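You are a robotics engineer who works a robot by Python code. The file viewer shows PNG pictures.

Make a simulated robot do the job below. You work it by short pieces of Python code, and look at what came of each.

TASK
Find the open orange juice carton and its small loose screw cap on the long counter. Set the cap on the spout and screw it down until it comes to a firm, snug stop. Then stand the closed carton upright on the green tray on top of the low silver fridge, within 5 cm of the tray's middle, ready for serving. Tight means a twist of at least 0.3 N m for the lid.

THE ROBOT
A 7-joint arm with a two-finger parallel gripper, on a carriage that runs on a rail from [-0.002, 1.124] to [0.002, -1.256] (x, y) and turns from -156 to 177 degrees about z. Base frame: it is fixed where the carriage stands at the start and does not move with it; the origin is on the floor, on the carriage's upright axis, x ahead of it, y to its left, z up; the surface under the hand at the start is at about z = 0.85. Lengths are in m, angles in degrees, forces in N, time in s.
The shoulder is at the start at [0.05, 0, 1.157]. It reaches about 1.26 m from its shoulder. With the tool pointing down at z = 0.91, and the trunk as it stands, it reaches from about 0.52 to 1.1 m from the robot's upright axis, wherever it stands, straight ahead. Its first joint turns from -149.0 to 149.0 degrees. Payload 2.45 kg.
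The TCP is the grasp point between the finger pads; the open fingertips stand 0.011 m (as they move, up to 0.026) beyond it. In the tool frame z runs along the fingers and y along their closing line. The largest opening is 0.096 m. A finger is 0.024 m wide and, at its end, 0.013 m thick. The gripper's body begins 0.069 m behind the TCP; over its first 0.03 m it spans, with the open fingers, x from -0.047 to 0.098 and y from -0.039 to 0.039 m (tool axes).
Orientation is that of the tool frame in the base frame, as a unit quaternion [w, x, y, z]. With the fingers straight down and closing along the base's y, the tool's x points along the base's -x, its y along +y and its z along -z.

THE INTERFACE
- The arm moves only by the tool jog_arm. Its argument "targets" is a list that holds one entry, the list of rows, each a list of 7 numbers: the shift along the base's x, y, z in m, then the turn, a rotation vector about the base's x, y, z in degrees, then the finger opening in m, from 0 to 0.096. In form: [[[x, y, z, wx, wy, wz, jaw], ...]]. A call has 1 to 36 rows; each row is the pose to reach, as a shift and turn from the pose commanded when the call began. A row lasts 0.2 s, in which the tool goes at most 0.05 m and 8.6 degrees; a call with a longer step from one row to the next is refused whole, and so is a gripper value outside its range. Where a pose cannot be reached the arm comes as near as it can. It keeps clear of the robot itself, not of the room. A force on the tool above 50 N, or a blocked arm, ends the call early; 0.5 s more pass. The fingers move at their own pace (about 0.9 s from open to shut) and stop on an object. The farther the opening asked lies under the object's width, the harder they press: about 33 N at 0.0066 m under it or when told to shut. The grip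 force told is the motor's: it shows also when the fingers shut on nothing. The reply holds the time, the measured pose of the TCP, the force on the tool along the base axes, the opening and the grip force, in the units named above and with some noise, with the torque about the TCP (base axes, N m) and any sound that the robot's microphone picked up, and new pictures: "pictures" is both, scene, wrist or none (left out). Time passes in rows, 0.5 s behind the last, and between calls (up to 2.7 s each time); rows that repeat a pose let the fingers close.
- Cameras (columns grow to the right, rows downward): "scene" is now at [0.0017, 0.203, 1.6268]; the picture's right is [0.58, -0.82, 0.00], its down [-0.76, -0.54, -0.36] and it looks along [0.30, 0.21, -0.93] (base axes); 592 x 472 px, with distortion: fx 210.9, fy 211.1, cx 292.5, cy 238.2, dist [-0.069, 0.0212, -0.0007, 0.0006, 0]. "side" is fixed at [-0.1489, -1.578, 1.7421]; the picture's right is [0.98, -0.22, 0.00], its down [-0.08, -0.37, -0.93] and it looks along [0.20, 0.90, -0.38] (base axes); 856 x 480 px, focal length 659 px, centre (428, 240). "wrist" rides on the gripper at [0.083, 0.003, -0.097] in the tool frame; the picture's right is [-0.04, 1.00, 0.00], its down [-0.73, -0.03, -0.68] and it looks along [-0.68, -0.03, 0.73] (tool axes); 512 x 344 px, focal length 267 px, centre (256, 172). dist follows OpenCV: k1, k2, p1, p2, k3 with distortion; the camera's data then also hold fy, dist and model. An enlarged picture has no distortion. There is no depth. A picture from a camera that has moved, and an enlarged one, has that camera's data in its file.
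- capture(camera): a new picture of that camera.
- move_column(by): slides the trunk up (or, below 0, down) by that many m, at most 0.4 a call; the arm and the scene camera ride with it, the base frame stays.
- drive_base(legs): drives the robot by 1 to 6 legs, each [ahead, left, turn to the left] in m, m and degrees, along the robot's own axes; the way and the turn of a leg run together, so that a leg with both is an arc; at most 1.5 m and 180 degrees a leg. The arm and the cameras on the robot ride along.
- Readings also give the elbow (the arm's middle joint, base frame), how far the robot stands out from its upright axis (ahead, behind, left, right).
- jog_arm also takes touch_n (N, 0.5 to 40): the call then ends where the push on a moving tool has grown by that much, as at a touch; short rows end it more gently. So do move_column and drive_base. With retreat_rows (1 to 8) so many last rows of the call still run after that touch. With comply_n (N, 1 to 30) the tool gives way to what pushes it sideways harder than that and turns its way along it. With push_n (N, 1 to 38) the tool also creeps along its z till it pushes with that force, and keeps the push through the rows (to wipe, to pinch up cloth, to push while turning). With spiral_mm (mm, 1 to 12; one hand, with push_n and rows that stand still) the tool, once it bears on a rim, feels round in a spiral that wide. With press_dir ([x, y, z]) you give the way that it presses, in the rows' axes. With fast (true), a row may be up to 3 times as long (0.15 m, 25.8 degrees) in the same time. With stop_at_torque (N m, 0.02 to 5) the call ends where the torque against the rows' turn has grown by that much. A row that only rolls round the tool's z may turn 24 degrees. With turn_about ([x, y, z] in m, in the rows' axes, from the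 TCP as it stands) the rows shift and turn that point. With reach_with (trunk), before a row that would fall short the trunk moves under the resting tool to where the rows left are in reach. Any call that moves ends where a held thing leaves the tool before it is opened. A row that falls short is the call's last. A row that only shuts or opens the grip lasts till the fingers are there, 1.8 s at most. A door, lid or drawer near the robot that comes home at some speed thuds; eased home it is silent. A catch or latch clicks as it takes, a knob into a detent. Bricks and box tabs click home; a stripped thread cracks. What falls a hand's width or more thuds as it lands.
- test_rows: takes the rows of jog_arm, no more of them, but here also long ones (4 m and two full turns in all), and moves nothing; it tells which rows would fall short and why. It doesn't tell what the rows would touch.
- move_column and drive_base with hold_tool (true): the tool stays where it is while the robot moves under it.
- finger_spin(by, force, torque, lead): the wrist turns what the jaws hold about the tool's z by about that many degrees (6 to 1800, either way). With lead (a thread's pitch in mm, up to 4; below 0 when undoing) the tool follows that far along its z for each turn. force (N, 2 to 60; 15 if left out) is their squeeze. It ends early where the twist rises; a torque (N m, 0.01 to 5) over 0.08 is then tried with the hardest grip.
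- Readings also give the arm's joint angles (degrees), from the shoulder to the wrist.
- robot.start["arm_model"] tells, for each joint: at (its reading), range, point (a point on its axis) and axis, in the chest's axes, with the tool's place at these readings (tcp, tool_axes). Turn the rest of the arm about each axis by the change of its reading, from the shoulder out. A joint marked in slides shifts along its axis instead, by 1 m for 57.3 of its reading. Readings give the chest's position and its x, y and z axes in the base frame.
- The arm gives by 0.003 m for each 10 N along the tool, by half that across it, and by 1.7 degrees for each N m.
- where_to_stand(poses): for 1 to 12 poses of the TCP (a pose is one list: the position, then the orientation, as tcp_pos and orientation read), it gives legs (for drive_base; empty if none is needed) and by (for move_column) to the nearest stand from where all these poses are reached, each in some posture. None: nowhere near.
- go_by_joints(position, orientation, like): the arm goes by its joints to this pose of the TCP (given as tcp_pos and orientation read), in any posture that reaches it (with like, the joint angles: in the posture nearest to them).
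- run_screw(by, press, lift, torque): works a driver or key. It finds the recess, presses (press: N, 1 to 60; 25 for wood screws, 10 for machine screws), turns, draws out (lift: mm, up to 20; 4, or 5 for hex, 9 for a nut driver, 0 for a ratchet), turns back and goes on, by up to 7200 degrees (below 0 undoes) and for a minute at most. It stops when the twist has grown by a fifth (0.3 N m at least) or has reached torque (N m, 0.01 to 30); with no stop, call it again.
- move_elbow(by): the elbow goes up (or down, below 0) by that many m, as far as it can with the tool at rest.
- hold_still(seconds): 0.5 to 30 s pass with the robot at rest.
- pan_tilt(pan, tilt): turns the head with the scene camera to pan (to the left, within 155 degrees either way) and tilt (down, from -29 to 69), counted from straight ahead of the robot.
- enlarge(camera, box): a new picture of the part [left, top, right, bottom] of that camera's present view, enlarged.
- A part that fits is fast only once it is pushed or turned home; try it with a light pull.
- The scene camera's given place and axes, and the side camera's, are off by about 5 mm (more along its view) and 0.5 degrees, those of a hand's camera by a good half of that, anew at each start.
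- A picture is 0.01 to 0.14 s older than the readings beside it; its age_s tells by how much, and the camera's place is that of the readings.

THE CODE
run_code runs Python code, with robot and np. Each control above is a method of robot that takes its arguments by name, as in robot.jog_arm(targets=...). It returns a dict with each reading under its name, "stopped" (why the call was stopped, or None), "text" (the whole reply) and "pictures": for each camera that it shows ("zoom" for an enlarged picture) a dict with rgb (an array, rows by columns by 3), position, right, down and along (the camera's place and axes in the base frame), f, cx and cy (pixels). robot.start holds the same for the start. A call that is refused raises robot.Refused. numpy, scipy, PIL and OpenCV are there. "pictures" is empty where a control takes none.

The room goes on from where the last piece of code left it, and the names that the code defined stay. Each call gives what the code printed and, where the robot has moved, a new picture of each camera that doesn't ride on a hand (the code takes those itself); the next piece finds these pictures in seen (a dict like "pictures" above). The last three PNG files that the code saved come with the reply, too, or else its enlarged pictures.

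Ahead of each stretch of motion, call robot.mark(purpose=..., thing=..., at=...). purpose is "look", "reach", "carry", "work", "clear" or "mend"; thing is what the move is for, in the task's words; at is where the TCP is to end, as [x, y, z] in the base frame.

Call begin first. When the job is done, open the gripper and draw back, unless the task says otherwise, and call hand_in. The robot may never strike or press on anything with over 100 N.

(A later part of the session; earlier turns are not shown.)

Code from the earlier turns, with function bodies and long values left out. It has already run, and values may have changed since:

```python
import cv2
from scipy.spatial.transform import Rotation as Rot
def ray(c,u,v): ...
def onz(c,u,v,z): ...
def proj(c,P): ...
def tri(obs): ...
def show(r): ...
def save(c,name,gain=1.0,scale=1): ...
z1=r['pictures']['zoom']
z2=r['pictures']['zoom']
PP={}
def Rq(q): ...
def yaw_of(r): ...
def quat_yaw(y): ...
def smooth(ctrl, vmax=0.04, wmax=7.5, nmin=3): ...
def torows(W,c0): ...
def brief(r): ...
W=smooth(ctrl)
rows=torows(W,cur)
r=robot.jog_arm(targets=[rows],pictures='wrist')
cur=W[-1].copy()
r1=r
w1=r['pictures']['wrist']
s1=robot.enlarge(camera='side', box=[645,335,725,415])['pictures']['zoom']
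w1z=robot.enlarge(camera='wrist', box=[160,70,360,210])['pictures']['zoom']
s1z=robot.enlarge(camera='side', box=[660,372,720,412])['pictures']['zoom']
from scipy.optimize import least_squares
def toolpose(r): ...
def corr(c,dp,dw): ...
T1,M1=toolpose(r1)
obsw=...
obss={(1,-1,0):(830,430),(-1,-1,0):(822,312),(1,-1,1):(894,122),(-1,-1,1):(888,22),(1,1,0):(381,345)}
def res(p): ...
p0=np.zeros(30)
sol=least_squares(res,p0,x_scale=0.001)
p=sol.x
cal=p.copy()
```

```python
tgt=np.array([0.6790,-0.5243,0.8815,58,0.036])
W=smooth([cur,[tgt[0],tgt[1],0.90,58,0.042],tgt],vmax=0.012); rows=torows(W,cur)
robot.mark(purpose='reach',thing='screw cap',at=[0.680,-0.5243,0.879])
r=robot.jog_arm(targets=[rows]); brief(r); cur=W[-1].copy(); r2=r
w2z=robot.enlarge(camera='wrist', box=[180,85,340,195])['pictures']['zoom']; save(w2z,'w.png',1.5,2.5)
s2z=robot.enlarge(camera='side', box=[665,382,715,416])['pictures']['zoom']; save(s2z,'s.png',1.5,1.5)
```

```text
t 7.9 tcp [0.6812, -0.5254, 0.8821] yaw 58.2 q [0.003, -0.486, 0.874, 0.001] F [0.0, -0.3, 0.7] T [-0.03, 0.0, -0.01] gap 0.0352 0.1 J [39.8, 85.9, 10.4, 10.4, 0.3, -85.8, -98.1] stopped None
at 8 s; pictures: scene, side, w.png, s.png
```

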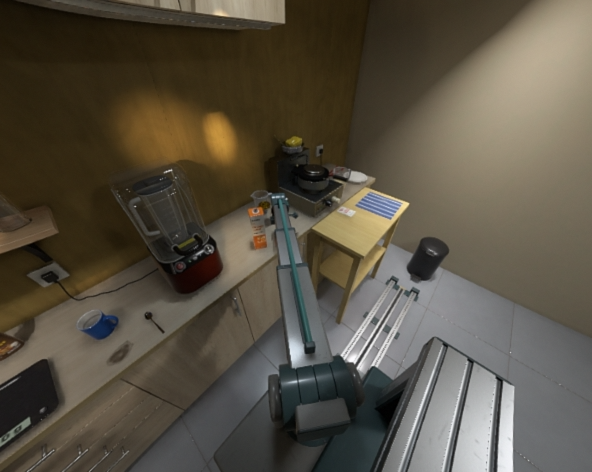

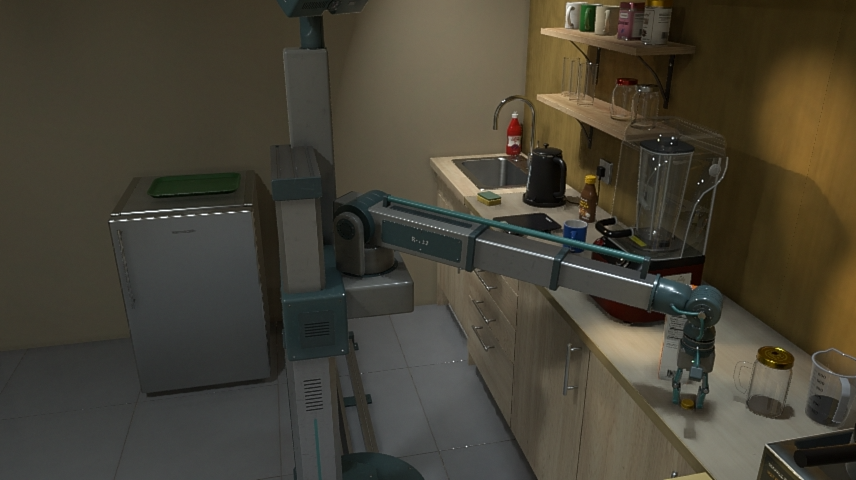

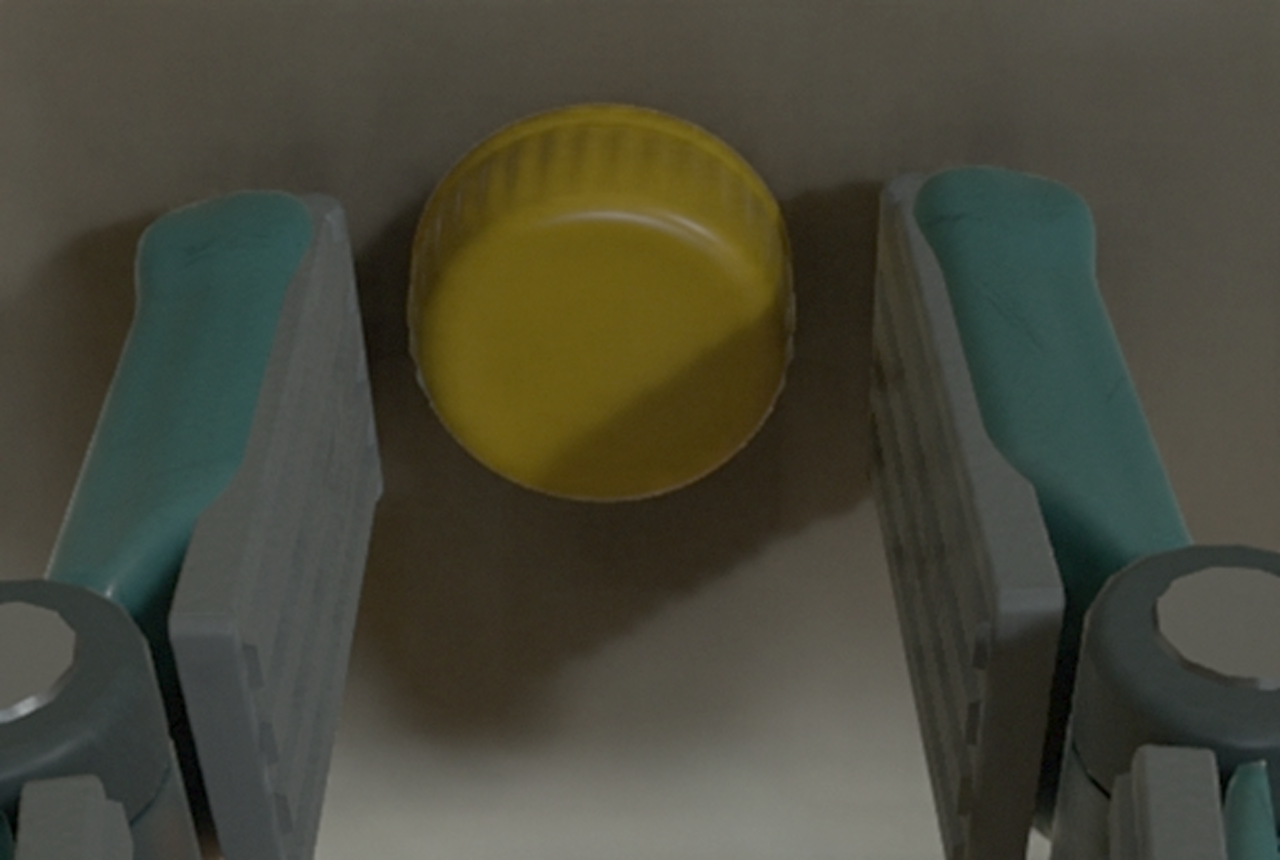

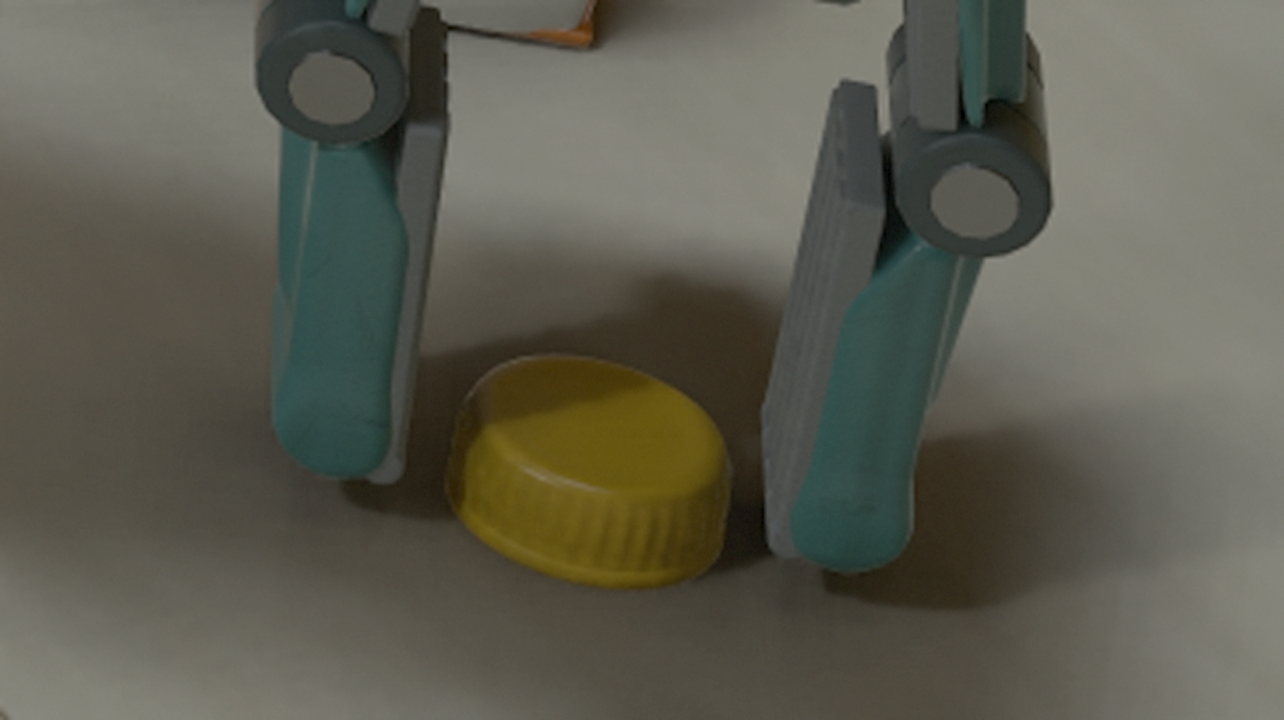

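```python
def ycontour(c):
    im=cv2.GaussianBlur(c['rgb'],(0,0),0.8).astype(float); s=(im[...,0]-im[...,2])/(im[...,0]+5)
    m=(s>0.58).astype(np.uint8); cs,_=cv2.findContours(m,cv2.RETR_EXTERNAL,cv2.CHAIN_APPROX_NONE)
    return max(cs,key=cv2.contourArea)[:,0,:].astype(float)+0.5
T2,M2=toolpose(r2)
def wc(c,r): 
    M=toolpose(r)[1]; return corr(c,M@cal[3:6],M@cal[6:9])
def scal(c): return corr(c,cal[9:12],cal[12:15])
cw,cs=wc(w2z,r2),scal(s2z)
for nm,a,b in (('-y near',(343,200),(769,556)),('-y far',(383,492),(762,412)),('+y near',(881,175),(404,483)),('-y top near',(238,625),(845,205)),('+y top near',(997,598),(443,127))):
    P,e=tri([(cw,a[0]/2.5,a[1]/2.5),(cs,b[0]/1.5,b[1]/1.5)]); print(nm,M2.T@(P-T2),e[0])
    for c,uv in((cw,np.array(a)/2.5),(cs,np.array(b)/1.5)):
        if 'top' not in nm: print('   onz',M2.T@(onz(c,*uv,T2[2]-0.0225)-T2))
ang=np.linspace(0,2*np.pi,120,endpoint=False); dirs=np.array([np.cos(ang[::5]),np.sin(ang[::5])]).T
def capmodel(x,y,zt,h,rb,rt):
    o=[]
    for rr,z in((rb,zt-h),(rb,zt-h+0.001),(rt,zt-0.0018),(rt-0.0005,zt-0.0005),(rt-0.0016,zt)):
        o.append(np.c_[x+rr*np.cos(ang),y+rr*np.sin(ang),np.full(len(ang),z)])
    return np.vstack(o)
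views=[(cw,ycontour(w2z)),(cs,ycontour(s2z)),(wc(w1z,r1),ycontour(w1z))]
def f(p,vs):
    P=capmodel(*p); return np.concatenate([(proj(c,P)@dirs.T).max(0)-(k@dirs.T).max(0)-0.5 for c,k in vs])
for vs in (views[:2],views):
    s=least_squares(f,[0.68,-0.524,0.861,0.011,0.0135,0.013],args=(vs,),x_scale=0.001); print(s.x,np.std(s.fun),'tool',M2.T@(s.x[:3]-T2))
```

```text
-y near [ 0.0107 -0.0162  0.0253] 0.0006116777036808303
   onz [ 0.0122 -0.0164  0.0224]
   onz [ 0.015  -0.0151  0.0224]
-y far [-0.0102 -0.0157  0.0221] 0.000676923169469986
   onz [-0.0106 -0.0164  0.0226]
   onz [-0.0108 -0.0151  0.0226]
+y near [0.0103 0.0187 0.0258] 0.0012815398604449826
   onz [0.0127 0.017  0.0224]
   onz [0.0145 0.0203 0.0224]
-y top near [ 0.0153 -0.0163 -0.0213] 0.00044563613041012363
+y top near [ 0.0099  0.0206 -0.0167] 0.0019274429818250804
[ 0.6812 -0.5247  0.8614  0.011   0.0136  0.0123] 4.625361972309282 tool [-0.0004  0.0004  0.0207]
[ 0.6816 -0.524   0.8606  0.0108  0.0137  0.0125] 4.212765258950327 tool [-0.0013  0.0004  0.0215]
at 8 s; pictures: none, as the robot has not moved
```

```python
robot.mark(purpose='reach',thing='screw cap',at=[0.681,-0.525,0.878])
rows=[[0,0,-0.004,0,0,0,0.032],[0,0,-0.004,0,0,0,0.0]]
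r=robot.jog_arm(targets=[rows]); brief(r); cur[2]-=0.004; cur[4]=0; r3=r
w3z=robot.enlarge(camera='wrist', box=[180,85,340,195])['pictures']['zoom']; save(w3z,'w.png',1.5,2.5)
s3z=robot.enlarge(camera='side', box=[665,382,715,416])['pictures']['zoom']; save(s3z,'s.png',1.5,1.5)
```

```text
t 8.8 tcp [0.6806, -0.5241, 0.878] yaw 58.2 q [0.003, -0.486, 0.874, 0.001] F [1.4, -0.8, 1.5] T [-0.01, -0.01, 0.01] gap 0.0268 33.2 J [39.8, 85.7, 10.4, 10.4, 0.3, -85.6, -98.1] stopped None
at 9 s; pictures: scene, side, w.png, s.png
```

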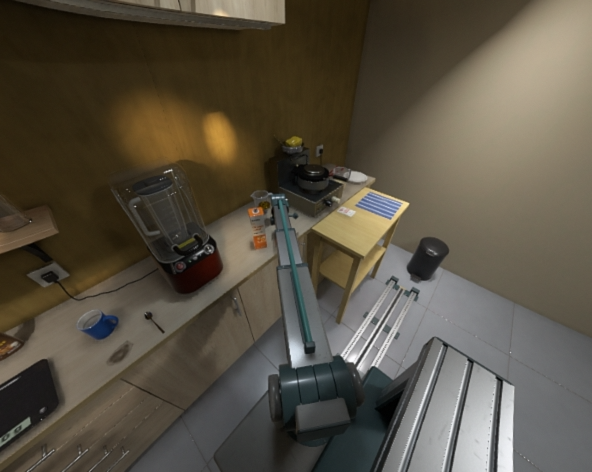

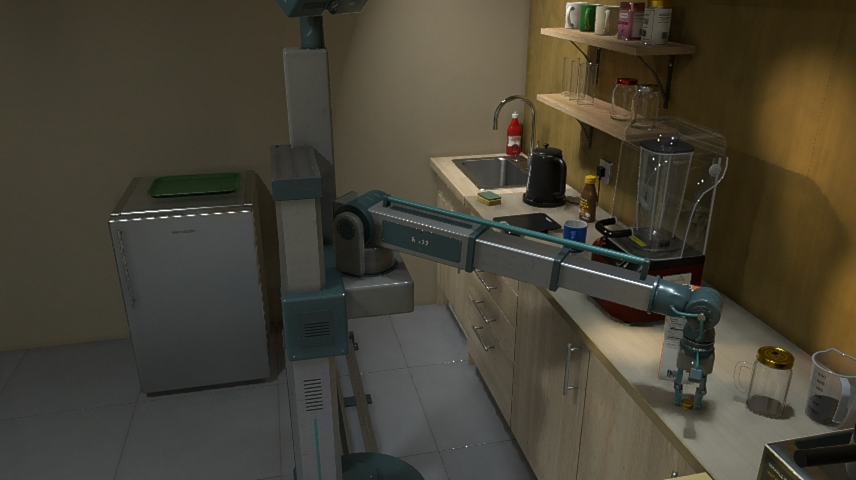

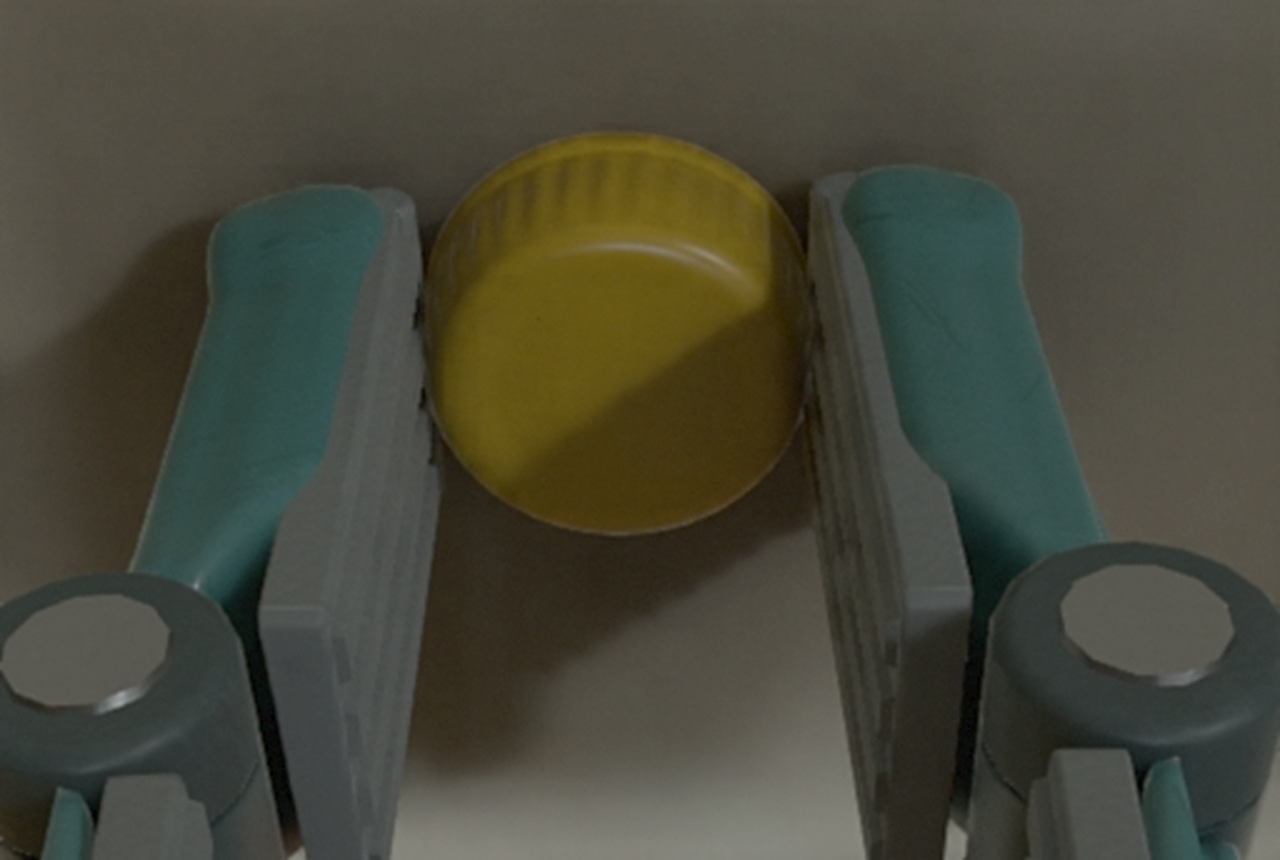

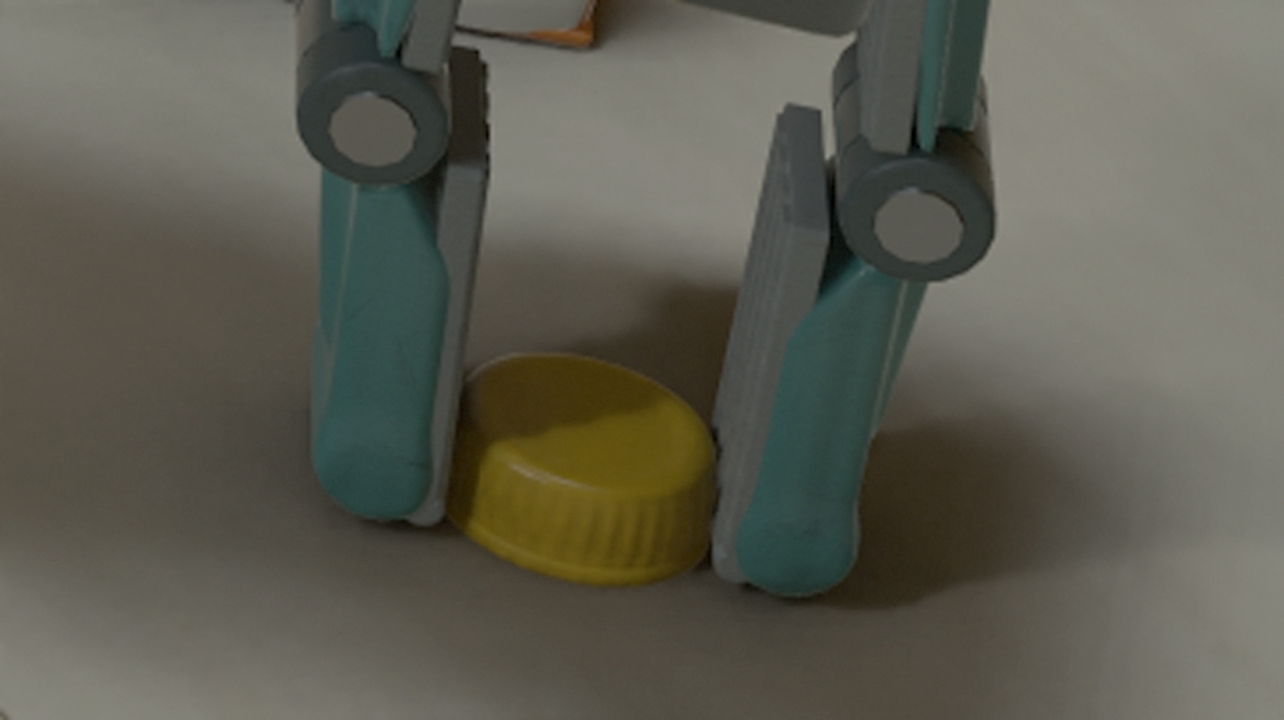

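```python
ctrl=[cur,[0.679,-0.5243,1.0,64,0],[0.682,-0.515,1.16,105,0],[0.7162,-0.405,1.16,135,0],[0.7162,-0.405,1.123,135,0]]
W=smooth(ctrl); print(W); rows=torows(W,cur)
t=robot.test_rows(targets=[rows])['text']; print(t)
assert 'every row' in t
robot.mark(purpose='carry',thing='screw cap',at=[0.7176,-0.405,1.108])
r=robot.jog_arm(targets=[rows]); brief(r); cur=W[-1].copy(); r4=r
w4z=robot.enlarge(camera='wrist', box=[170,50,350,175])['pictures']['zoom']; save(w4z,'w.png',1.3,2.5)
s4z=robot.enlarge(camera='side', box=[660,262,716,302])['pictures']['zoom']; save(s4z,'s.png',1.4,1.5)
c4z=robot.enlarge(camera='scene', box=[236,190,276,225])['pictures']['zoom']; save(c4z,'c.png',1.3,2)
```

```text
[[  0.679   -0.5243   0.8871  58.497    0.    ]
 [  0.679   -0.5242   0.916   60.3169   0.    ]
 [  0.6792  -0.5238   0.9544  63.6101   0.    ]
 [  0.6794  -0.5231   0.9929  68.0918   0.    ]
 [  0.6798  -0.5219   1.0313  74.0634   0.    ]
 [  0.6803  -0.5204   1.0666  81.2427   0.    ]
 [  0.6809  -0.5183   1.0949  88.4556   0.    ]
 [  0.6826  -0.513    1.1189  95.6684   0.    ]
 [  0.6855  -0.5036   1.1383 102.8813   0.    ]
 [  0.6899  -0.4894   1.1522 110.0942   0.    ]
 [  0.6962  -0.4693   1.1594 117.307    0.    ]
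 [  0.7043  -0.4434   1.159  124.5199   0.    ]
 [  0.7125  -0.417    1.1495 131.7328   0.    ]
 [  0.716   -0.4057   1.1307 134.8205   0.    ]
 [  0.7162  -0.405    1.123  135.       0.    ]]
every row is in reach
t 12.4 tcp [0.718, -0.4036, 1.1208] yaw 135.0 q [-0.002, 0.924, -0.383, -0.002] F [0.6, -0.2, -0.2] T [-0.02, 0.05, -0.02] gap 0.0268 33.0 J [31.3, 103.1, 9.8, 9.8, 0.2, -103.3, -166.3] stopped None
at 12 s; pictures: scene, side, w.png, s.png, c.png
```

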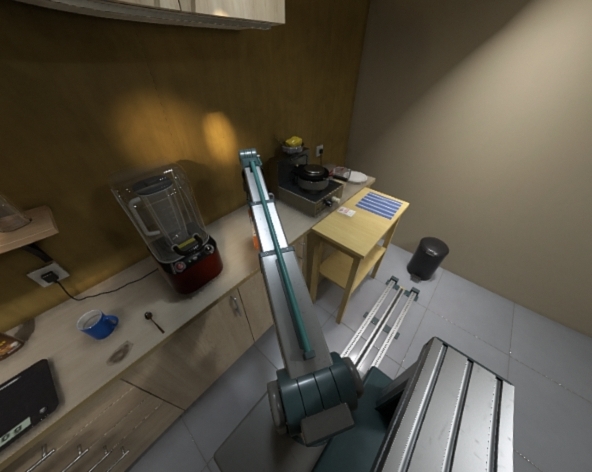

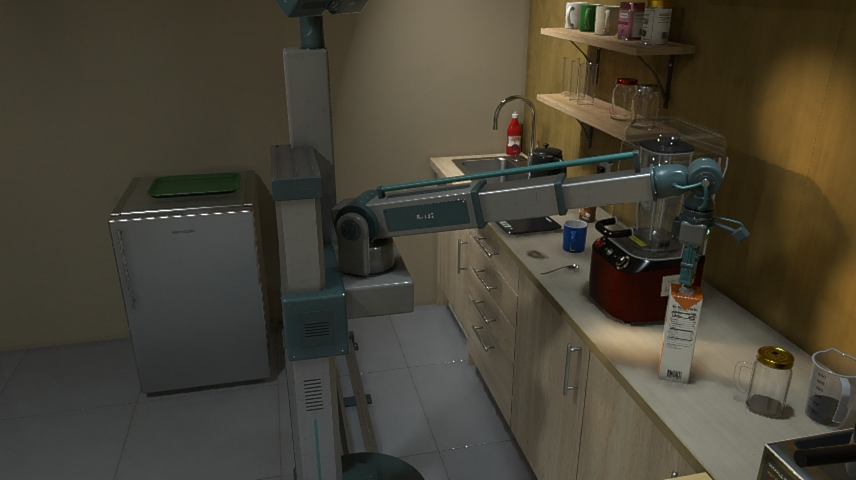

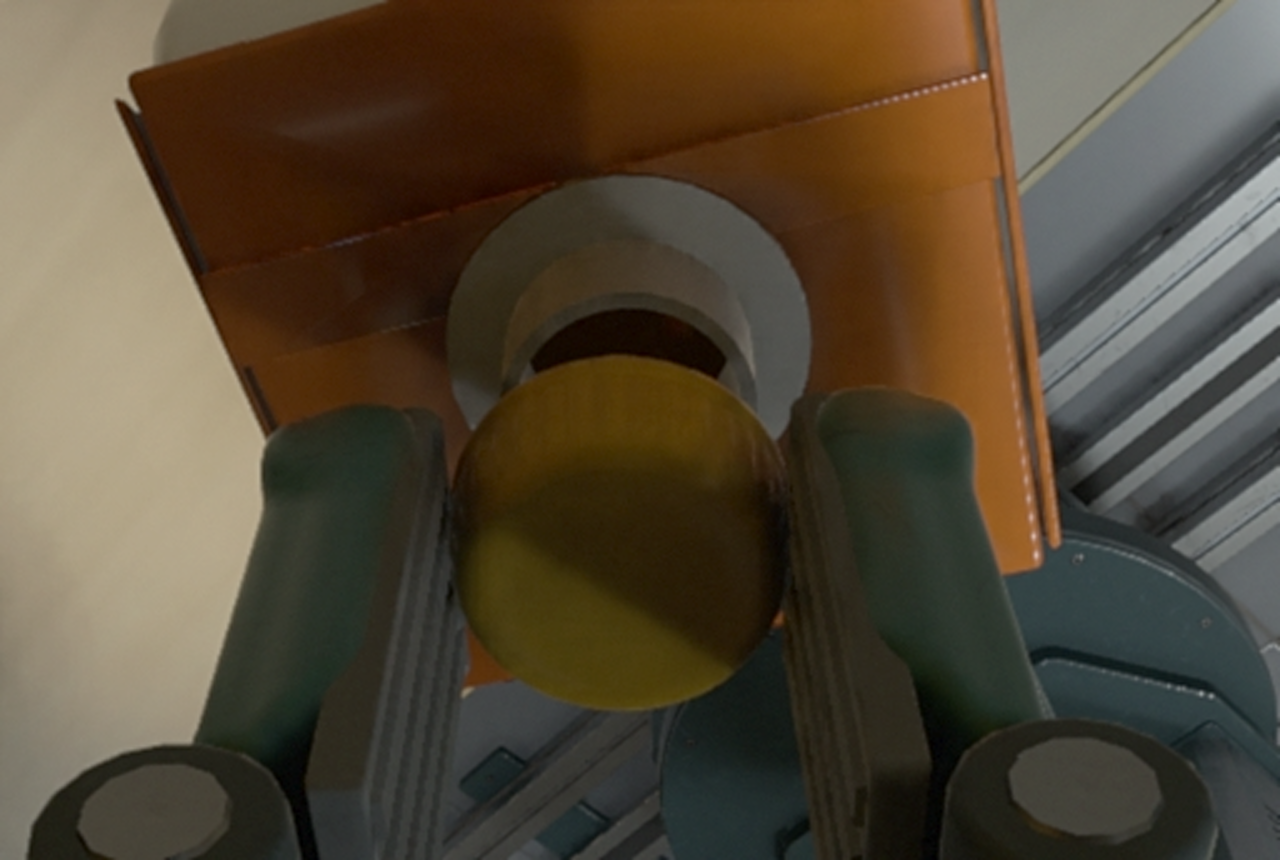

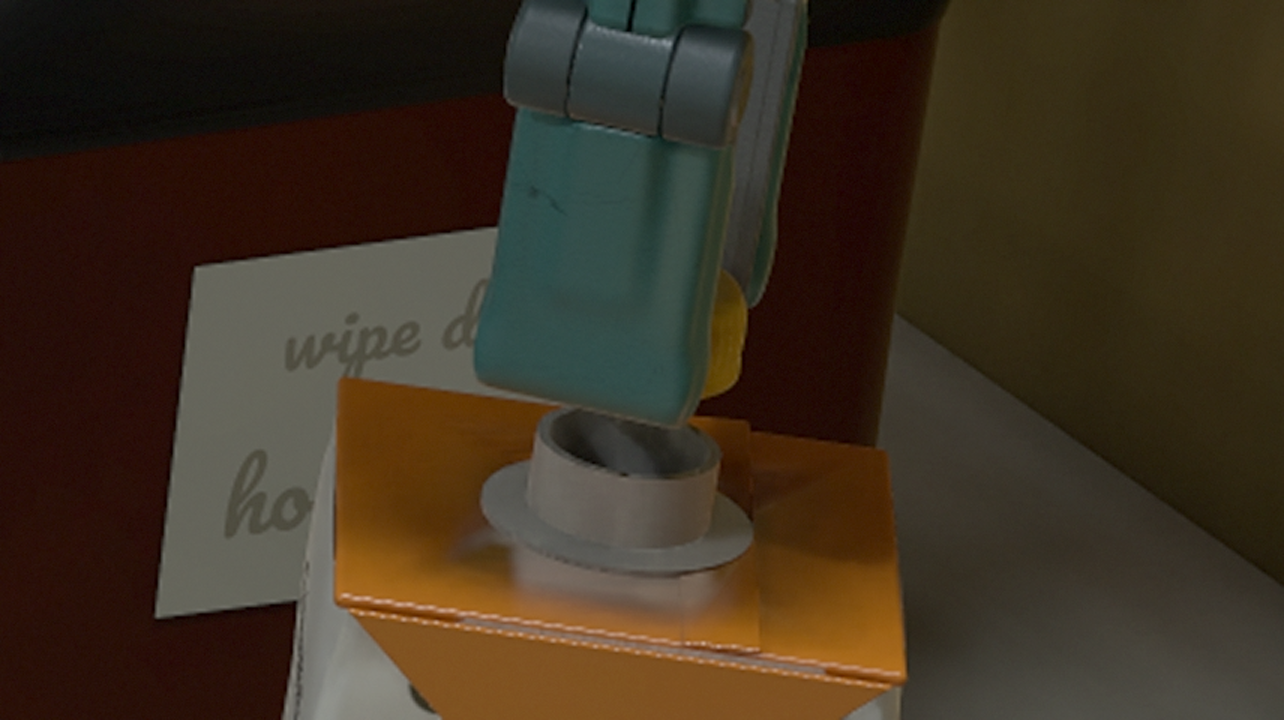

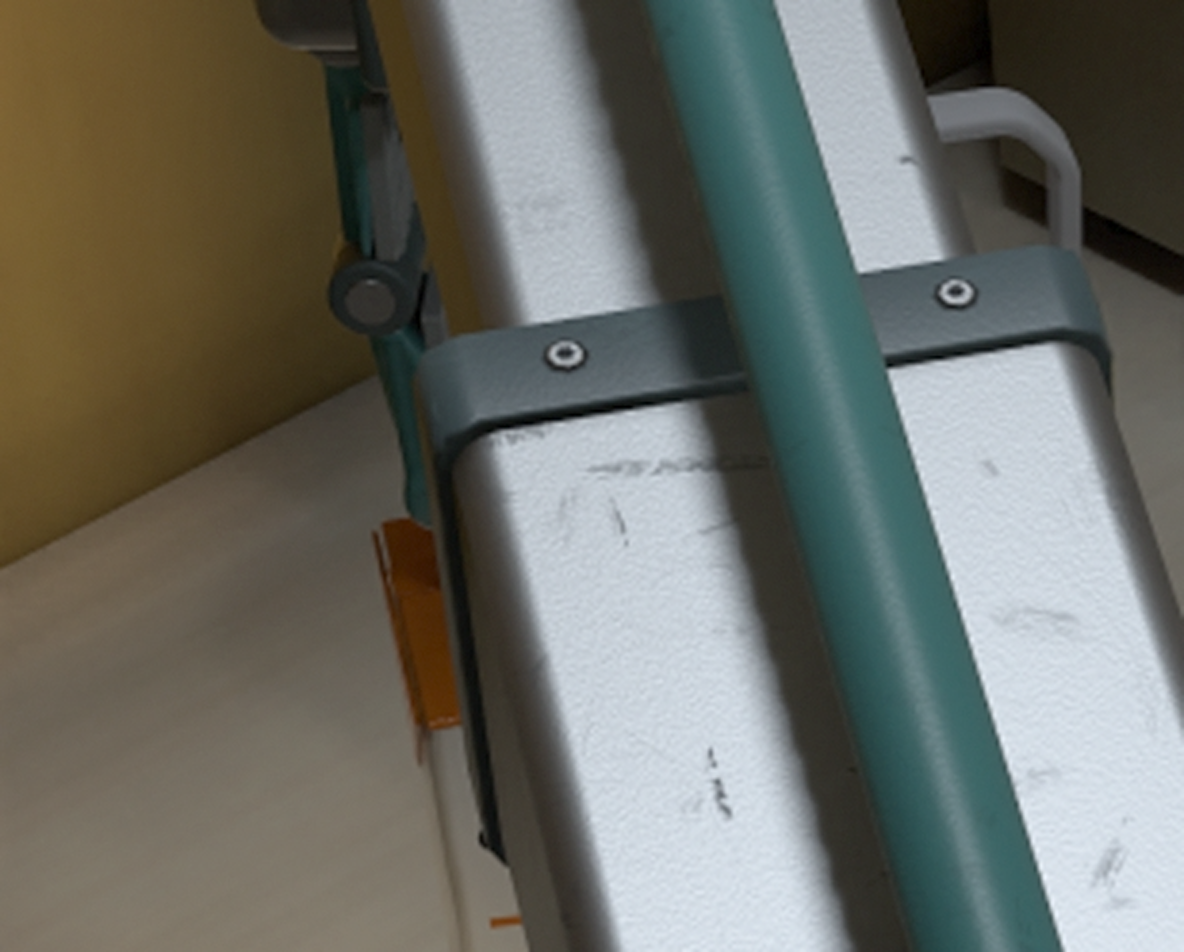

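```python
T4,M4=toolpose(r4); cw,cs=wc(w4z,r4),scal(s4z)
def circ(x,y,z,rr): return np.c_[x+rr*np.cos(ang),y+rr*np.sin(ang),np.full(len(ang),z)]
def ext(c,P,s): 
    u=proj(c,P)*s; return np.array([u[:,0].min(),u[:,0].max(),u[:,1].min(),u[:,1].max()])
def f(p):
    sx,sy,sz,hs,rs,rf,cx,cy,cz=p[:9]; c2=corr(cs,p[9:12],np.zeros(3))
    rim=circ(sx,sy,sz,rs); fl=circ(sx,sy,sz-hs,rf); base=circ(sx,sy,sz-hs,rs); cp=capmodel(cx,cy,cz,0.011,0.0136,0.0131)
    o=list(ext(cw,rim,2.5)[:3]-[501,756,293])+list(ext(cw,fl,2.5)[:3]-[447,811,174])+[ext(cw,base,2.5)[2]-238]
    o+=list(ext(c2,rim,1.5)-[535,720,407,478])+list(ext(c2,fl,1.5)[[0,1,3]]-[481,753,572])
    o+=list(ext(cw,cp,2.5)-[454,787,355,710])+[ext(c2,cp,1.5)[1]-746]
    u=proj(c2,cp)*1.5
    for pt,d in (((735,385),(0.75,0.66)),((737,282),(0.8,-0.6))):
        d=np.array(d); o.append((u@d).max()-np.array(pt)@d)
    return np.r_[np.array(o)/2,p[9:12]/0.002]
s=least_squares(f,[0.7176,-0.405,1.083,0.01,0.011,0.017,0.718,-0.4036,1.103,0,0,0],x_scale=0.001); print(s.x.reshape(-1,3),np.round(s.fun,1))
print('spout-cap',s.x[:3]-s.x[6:9],'cap in tool',M4.T@(s.x[6:9]-T4))
```

```text
[[ 0.7176 -0.403   1.0773]
 [ 0.0101  0.0108  0.0161]
 [ 0.7164 -0.4006  1.0992]
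 [-0.002  -0.0008 -0.0037]] [ 0.5  0.1 -0.3 -0.4 -0.2  0.8 -0.1  1.1 -0.  -1.4  1.3 -0.5  0.1  0.5
 -1.3  1.3 -0.2 -0.2 -0.3 -0.4 -0.1 -1.  -0.4 -1.9]
spout-cap [ 0.0012 -0.0024 -0.0219] cap in tool [-0.0031 -0.001   0.0217]
at 12 s; pictures: none, as the robot has not moved
```

```python
def f(p):
    sx,sy,sz,hs,rs,rf,cx,cy,cz=p[:9]; c2=corr(cs,p[9:12],np.zeros(3)); c1=corr(cw,p[12:15],np.zeros(3)); h,rb,rt=p[15:18]
    rim=circ(sx,sy,sz,rs); fl=circ(sx,sy,sz-hs,rf); base=circ(sx,sy,sz-hs,rs); cp=capmodel(cx,cy,cz,h,rb,rt)
    o=list(ext(c1,rim,2.5)[:3]-[501,756,293])+list(ext(c1,fl,2.5)[:3]-[447,811,174])+[ext(c1,base,2.5)[2]-238]
    o+=list(ext(c2,rim,1.5)-[535,720,407,478])+list(ext(c2,fl,1.5)[[0,1,3]]-[481,753,572])
    o+=list(ext(c1,cp,2.5)-[454,787,355,710])+[ext(c2,cp,1.5)[1]-746]
    u=proj(c2,cp)*1.5
    for pt,d in (((735,385),(0.75,0.66)),((737,282),(0.8,-0.6))):
        d=np.array(d); o.append((u@d).max()-np.array(pt)@d)
    e=ext(scal(s2z),capmodel(0.6812,-0.5247,0.8614,h,rb,rt),1.5); o+=[e[1]-e[0]-(731-447),e[3]-e[2]-(588-353)]
    return np.r_[np.array(o)/2,p[9:15]/0.003,(M4.T@(p[6:9]-T4)-[0,0,0.017])/[0.0015,0.0003,0.001],(rb-rt-0.0004)/0.0002]
s=least_squares(f,[0.7176,-0.405,1.083,0.01,0.011,0.017,0.718,-0.4036,1.103,0,0,0,0,0,0,0.011,0.0135,0.013],x_scale=0.001); print(s.x.reshape(-1,3),np.round(s.fun,1))
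print('spout-cap',s.x[:3]-s.x[6:9],'cap in tool',M4.T@(s.x[6:9]-T4)); fit4=s.x.copy()
```

```text
[[ 0.7185 -0.4053  1.0816]
 [ 0.0101  0.0107  0.016 ]
 [ 0.7175 -0.403   1.1035]
 [ 0.0005 -0.0009 -0.0007]
 [ 0.0006 -0.0019  0.0032]
 [ 0.011   0.0134  0.0129]] [ 0.3  0.3 -0.2 -0.6  0.   0.7 -0.1  1.2 -0.2 -1.3  1.3 -0.3 -0.2  0.4
 -0.8  0.8 -0.2 -0.3 -0.3 -0.4  0.1 -0.8  0.2  0.2 -0.3 -0.2  0.2 -0.6
  1.1 -0.5 -0.1  0.3  0.6]
spout-cap [ 0.001  -0.0023 -0.022 ] cap in tool [-0.0007 -0.      0.0173]
at 12 s; pictures: none, as the robot has not moved
```

```python
r=robot.capture(camera='wrist'); print(r['text']); print([k for k in r]); print({a:b for a,b in r['pictures']['wrist'].items() if a!='rgb'}); print({a:b for a,b in w4z.items() if a!='rgb'})
w5z=robot.enlarge(camera='wrist', box=[170,50,350,175])['pictures']['zoom']; save(w5z,'w.png',1.3,2.5)
s5z=robot.enlarge(camera='side', box=[660,262,716,302])['pictures']['zoom']; save(s5z,'s.png',1.4,1.5)
```

```text
taken
['stopped', 'text', 'taken', 'pictures']
{'position': array([ 0.7738, -0.4637,  1.219 ]), 'right': array([-0.7343, -0.6788, -0.0028]), 'down': array([-0.4983,  0.5363,  0.6812]), 'along': array([-0.461 ,  0.5017, -0.732 ]), 'f': 267.2, 'cx': 256.0, 'cy': 172.0, 'age_s': 0.111}
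{'position': array([ 0.7738, -0.4637,  1.219 ]), 'right': array([-0.7343, -0.6788, -0.0028]), 'down': array([-0.4983,  0.5363,  0.6812]), 'along': array([-0.461 ,  0.5017, -0.732 ]), 'f': 735.3, 'cx': 245.0, 'cy': 335.7, 'age_s': 0.111}
at 12 s; pictures: w.png, s.png
```

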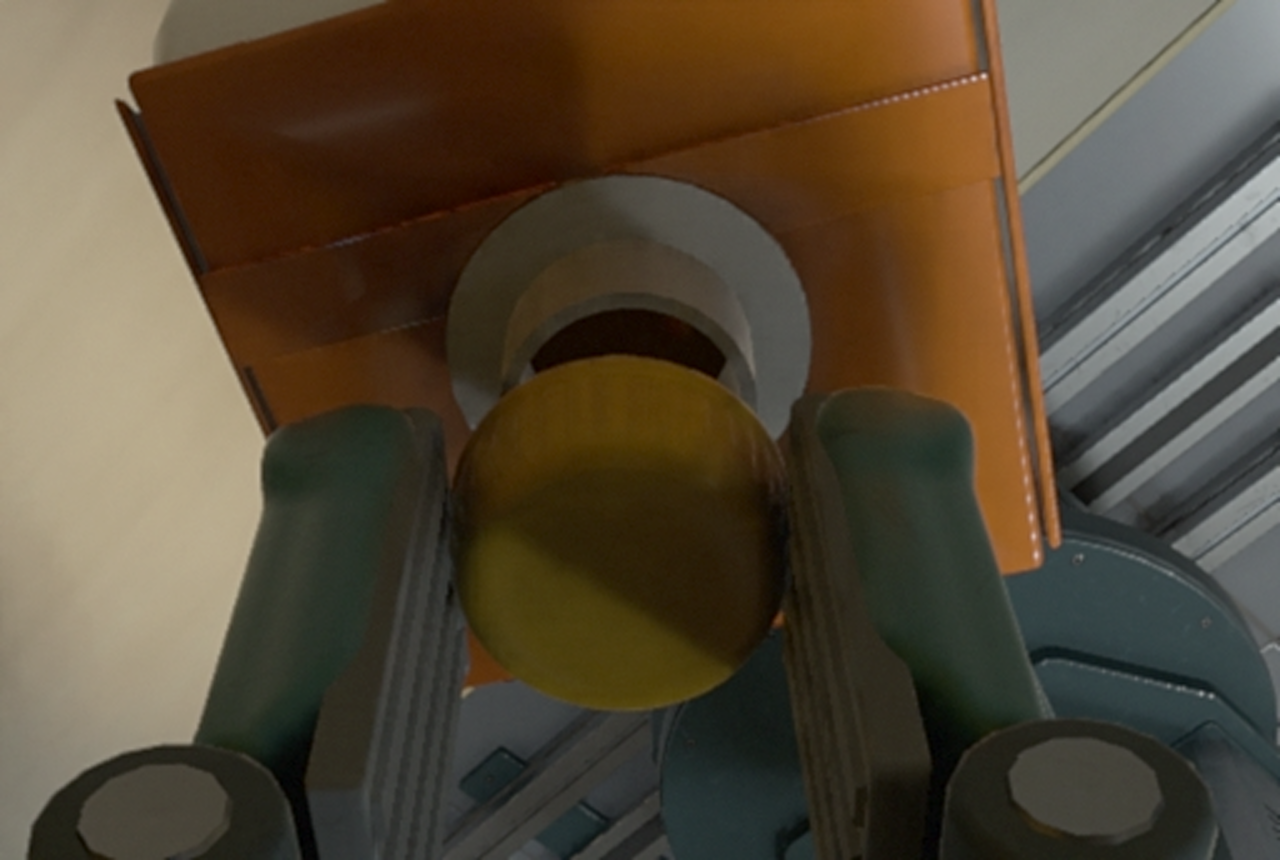

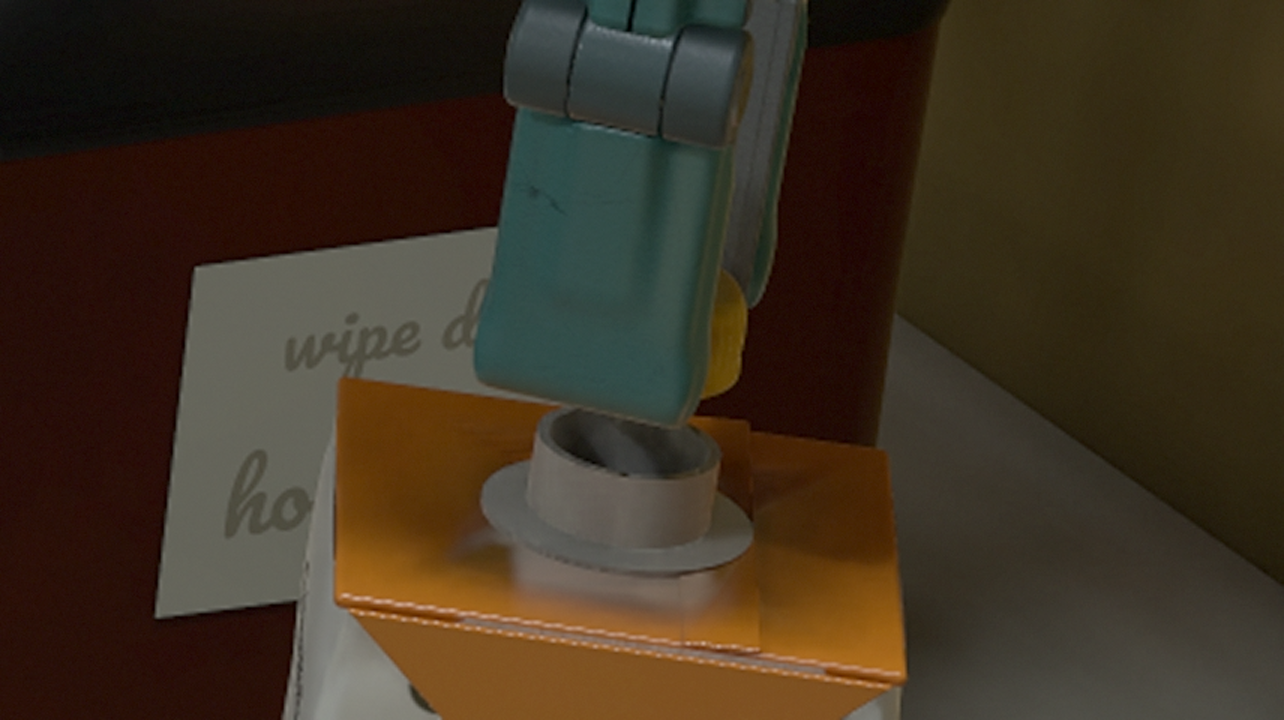

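```python
robot.mark(purpose='carry',thing='screw cap',at=[0.7188,-0.4056,1.104])
zs_=[-0.004,-0.008,-0.010]+list(np.arange(-0.0115,-0.0235,-0.0012))
rows=[[0.0008,-0.002,float(z),0,0,0,0] for z in zs_]
r=robot.jog_arm(targets=[rows],touch_n=4); show(r); r6=r
def look():
    global wz,sz
    wz=robot.enlarge(camera='wrist', box=[170,60,350,185])['pictures']['zoom']; save(wz,'w.png',1.4,2.5)
    sz=robot.enlarge(camera='side', box=[660,266,716,306])['pictures']['zoom']; save(sz,'s.png',1.4,1.5)
look()
```

```text
time: 15.0
tcp_pos: [0.7192, -0.4056, 1.1066]
orientation: [-0.002, 0.924, -0.383, -0.002]
force: [0.9, -0.1, 0.0]
torque: [-0.02, -0.03, 0.01]
finger_gap: 0.0268
finger_force: 33.0
joint angles: [31.3, 102.0, 9.7, 9.7, 0.2, -102.2, -166.3]
elbow: [0.6378, -0.355, 1.3027]
joints allow a turn about the tool's z of: [330.0, 0.0]
trunk travel left (down, up): [-0.662, 0.048]
robot x, y, heading: [0.0043, 0.0029, 0.1]
stands out: [0.8, 0.219, 1.334, 1.467]
chest position: [-0.0002, -0.0005, 1.1566]
chest axes: [[1.0, 0.0, 0.0], [0.0, 1.0, 0.0001], [0.0, -0.0001, 1.0]]
head pan, tilt: [-48.0, 41.9]
stopped in row 11: the force on the tool changed by as much as was asked; the commanded pose now lies on the row's line, as far along as the tool got
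stopped: stopped in row 11: the force on the tool changed by as much as was asked; the commanded pose now lies on the row's line, as far along as the tool got
at 15 s; pictures: scene, side, w.png, s.png
```

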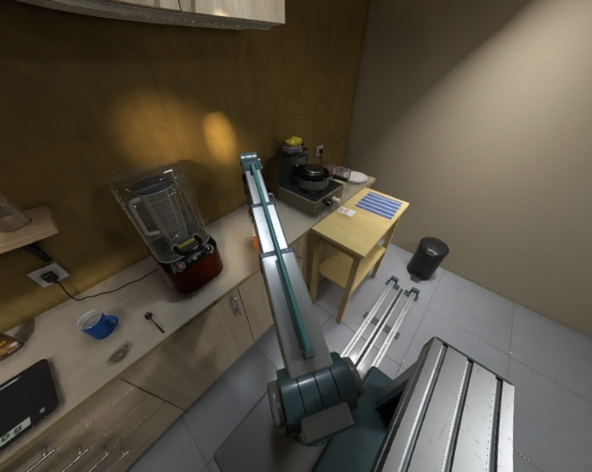

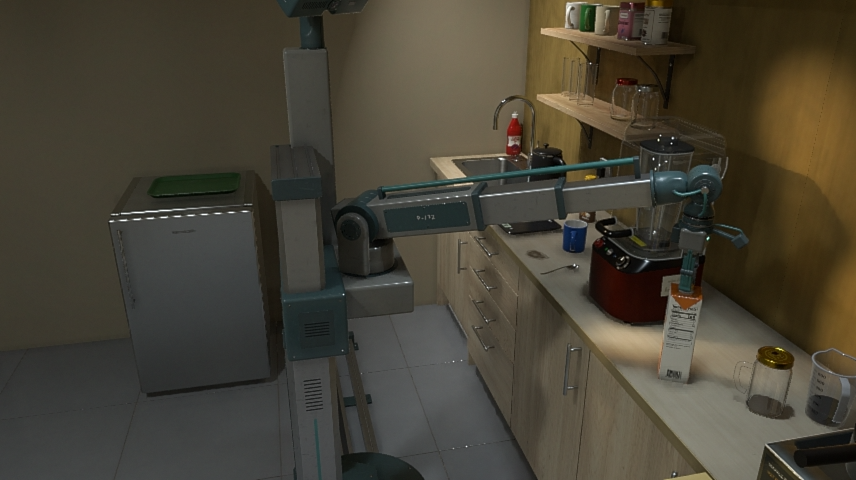

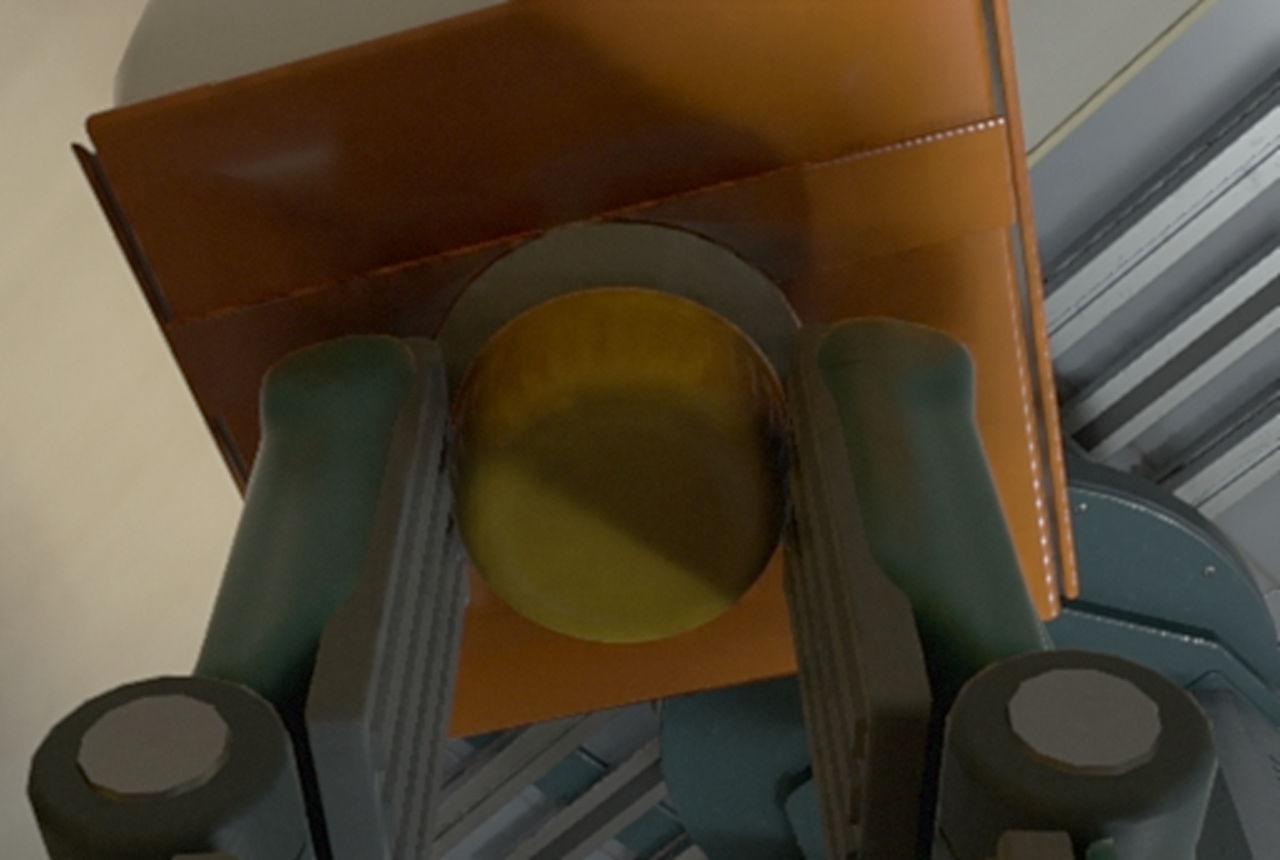

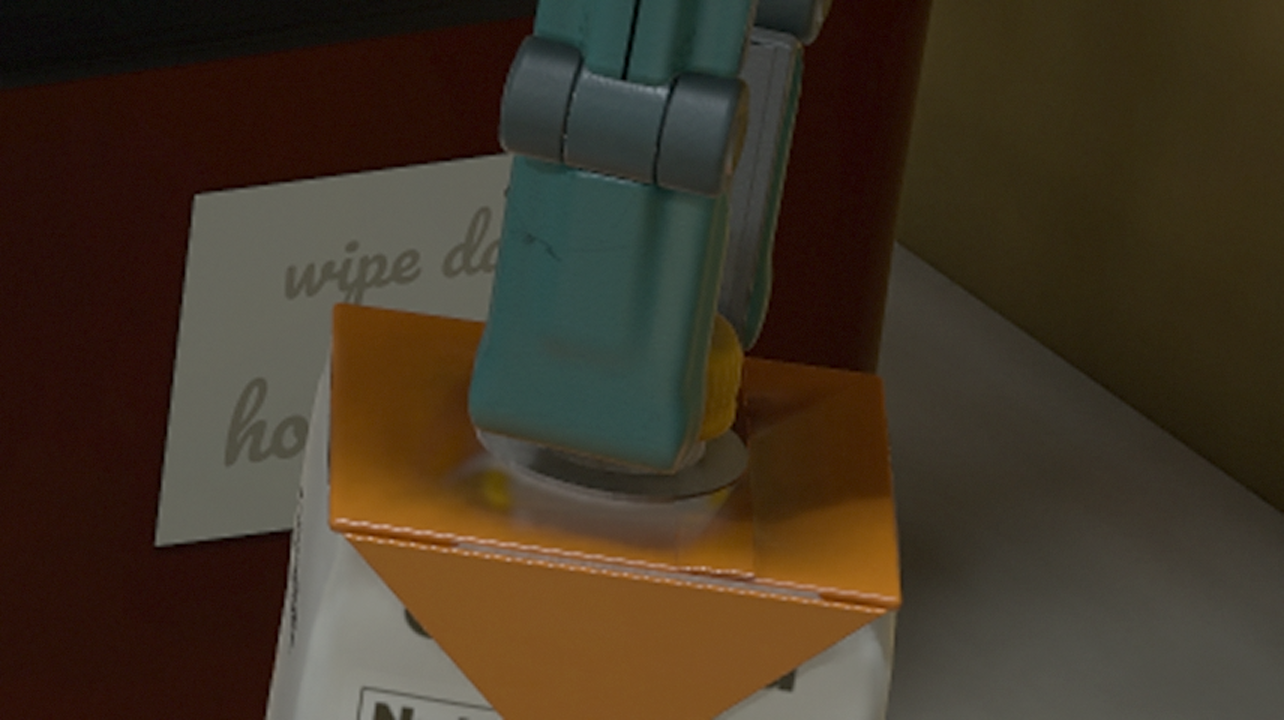

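```python
robot.mark(purpose='work',thing='screw cap',at=[0.7192,-0.4056,1.103])
rows=[[0.0005*min(1,(i+1)/3),-0.0005*min(1,(i+1)/3),0,0,0,-a,0] for i,a in enumerate(np.cumsum([3,6]+[8.5]*34))]
r=robot.jog_arm(targets=[[[float(x) for x in q] for q in rows]],push_n=8,stop_at_torque=0.2,turn_about=[-0.0005,0.0005,0]); show(r); r7=r; print(yaw_of(r))
look()
```

```text
time: 22.8
tcp_pos: [0.7182, -0.4048, 1.1046]
orientation: [-0.003, 0.989, 0.15, 0.0]
force: [0.2, 0.8, 6.8]
torque: [0.32, -0.02, 0.21]
finger_gap: 0.0268
finger_force: 32.8
joint angles: [31.3, 101.8, 9.7, 9.7, 0.3, -102.1, 131.5]
elbow: [0.6354, -0.3568, 1.2982]
joints allow a turn about the tool's z of: [40.0, -300.0]
trunk travel left (down, up): [-0.662, 0.048]
robot x, y, heading: [0.0043, 0.0029, 0.1]
stands out: [0.825, 0.218, 1.334, 1.467]
chest position: [-0.0006, -0.0, 1.1566]
chest axes: [[1.0, 0.0001, 0.0004], [-0.0001, 1.0, -0.0004], [-0.0004, 0.0004, 1.0]]
head pan, tilt: [-48.0, 41.9]
stopped: None
-162.75169533308647
at 23 s; pictures: scene, side, w.png, s.png
```

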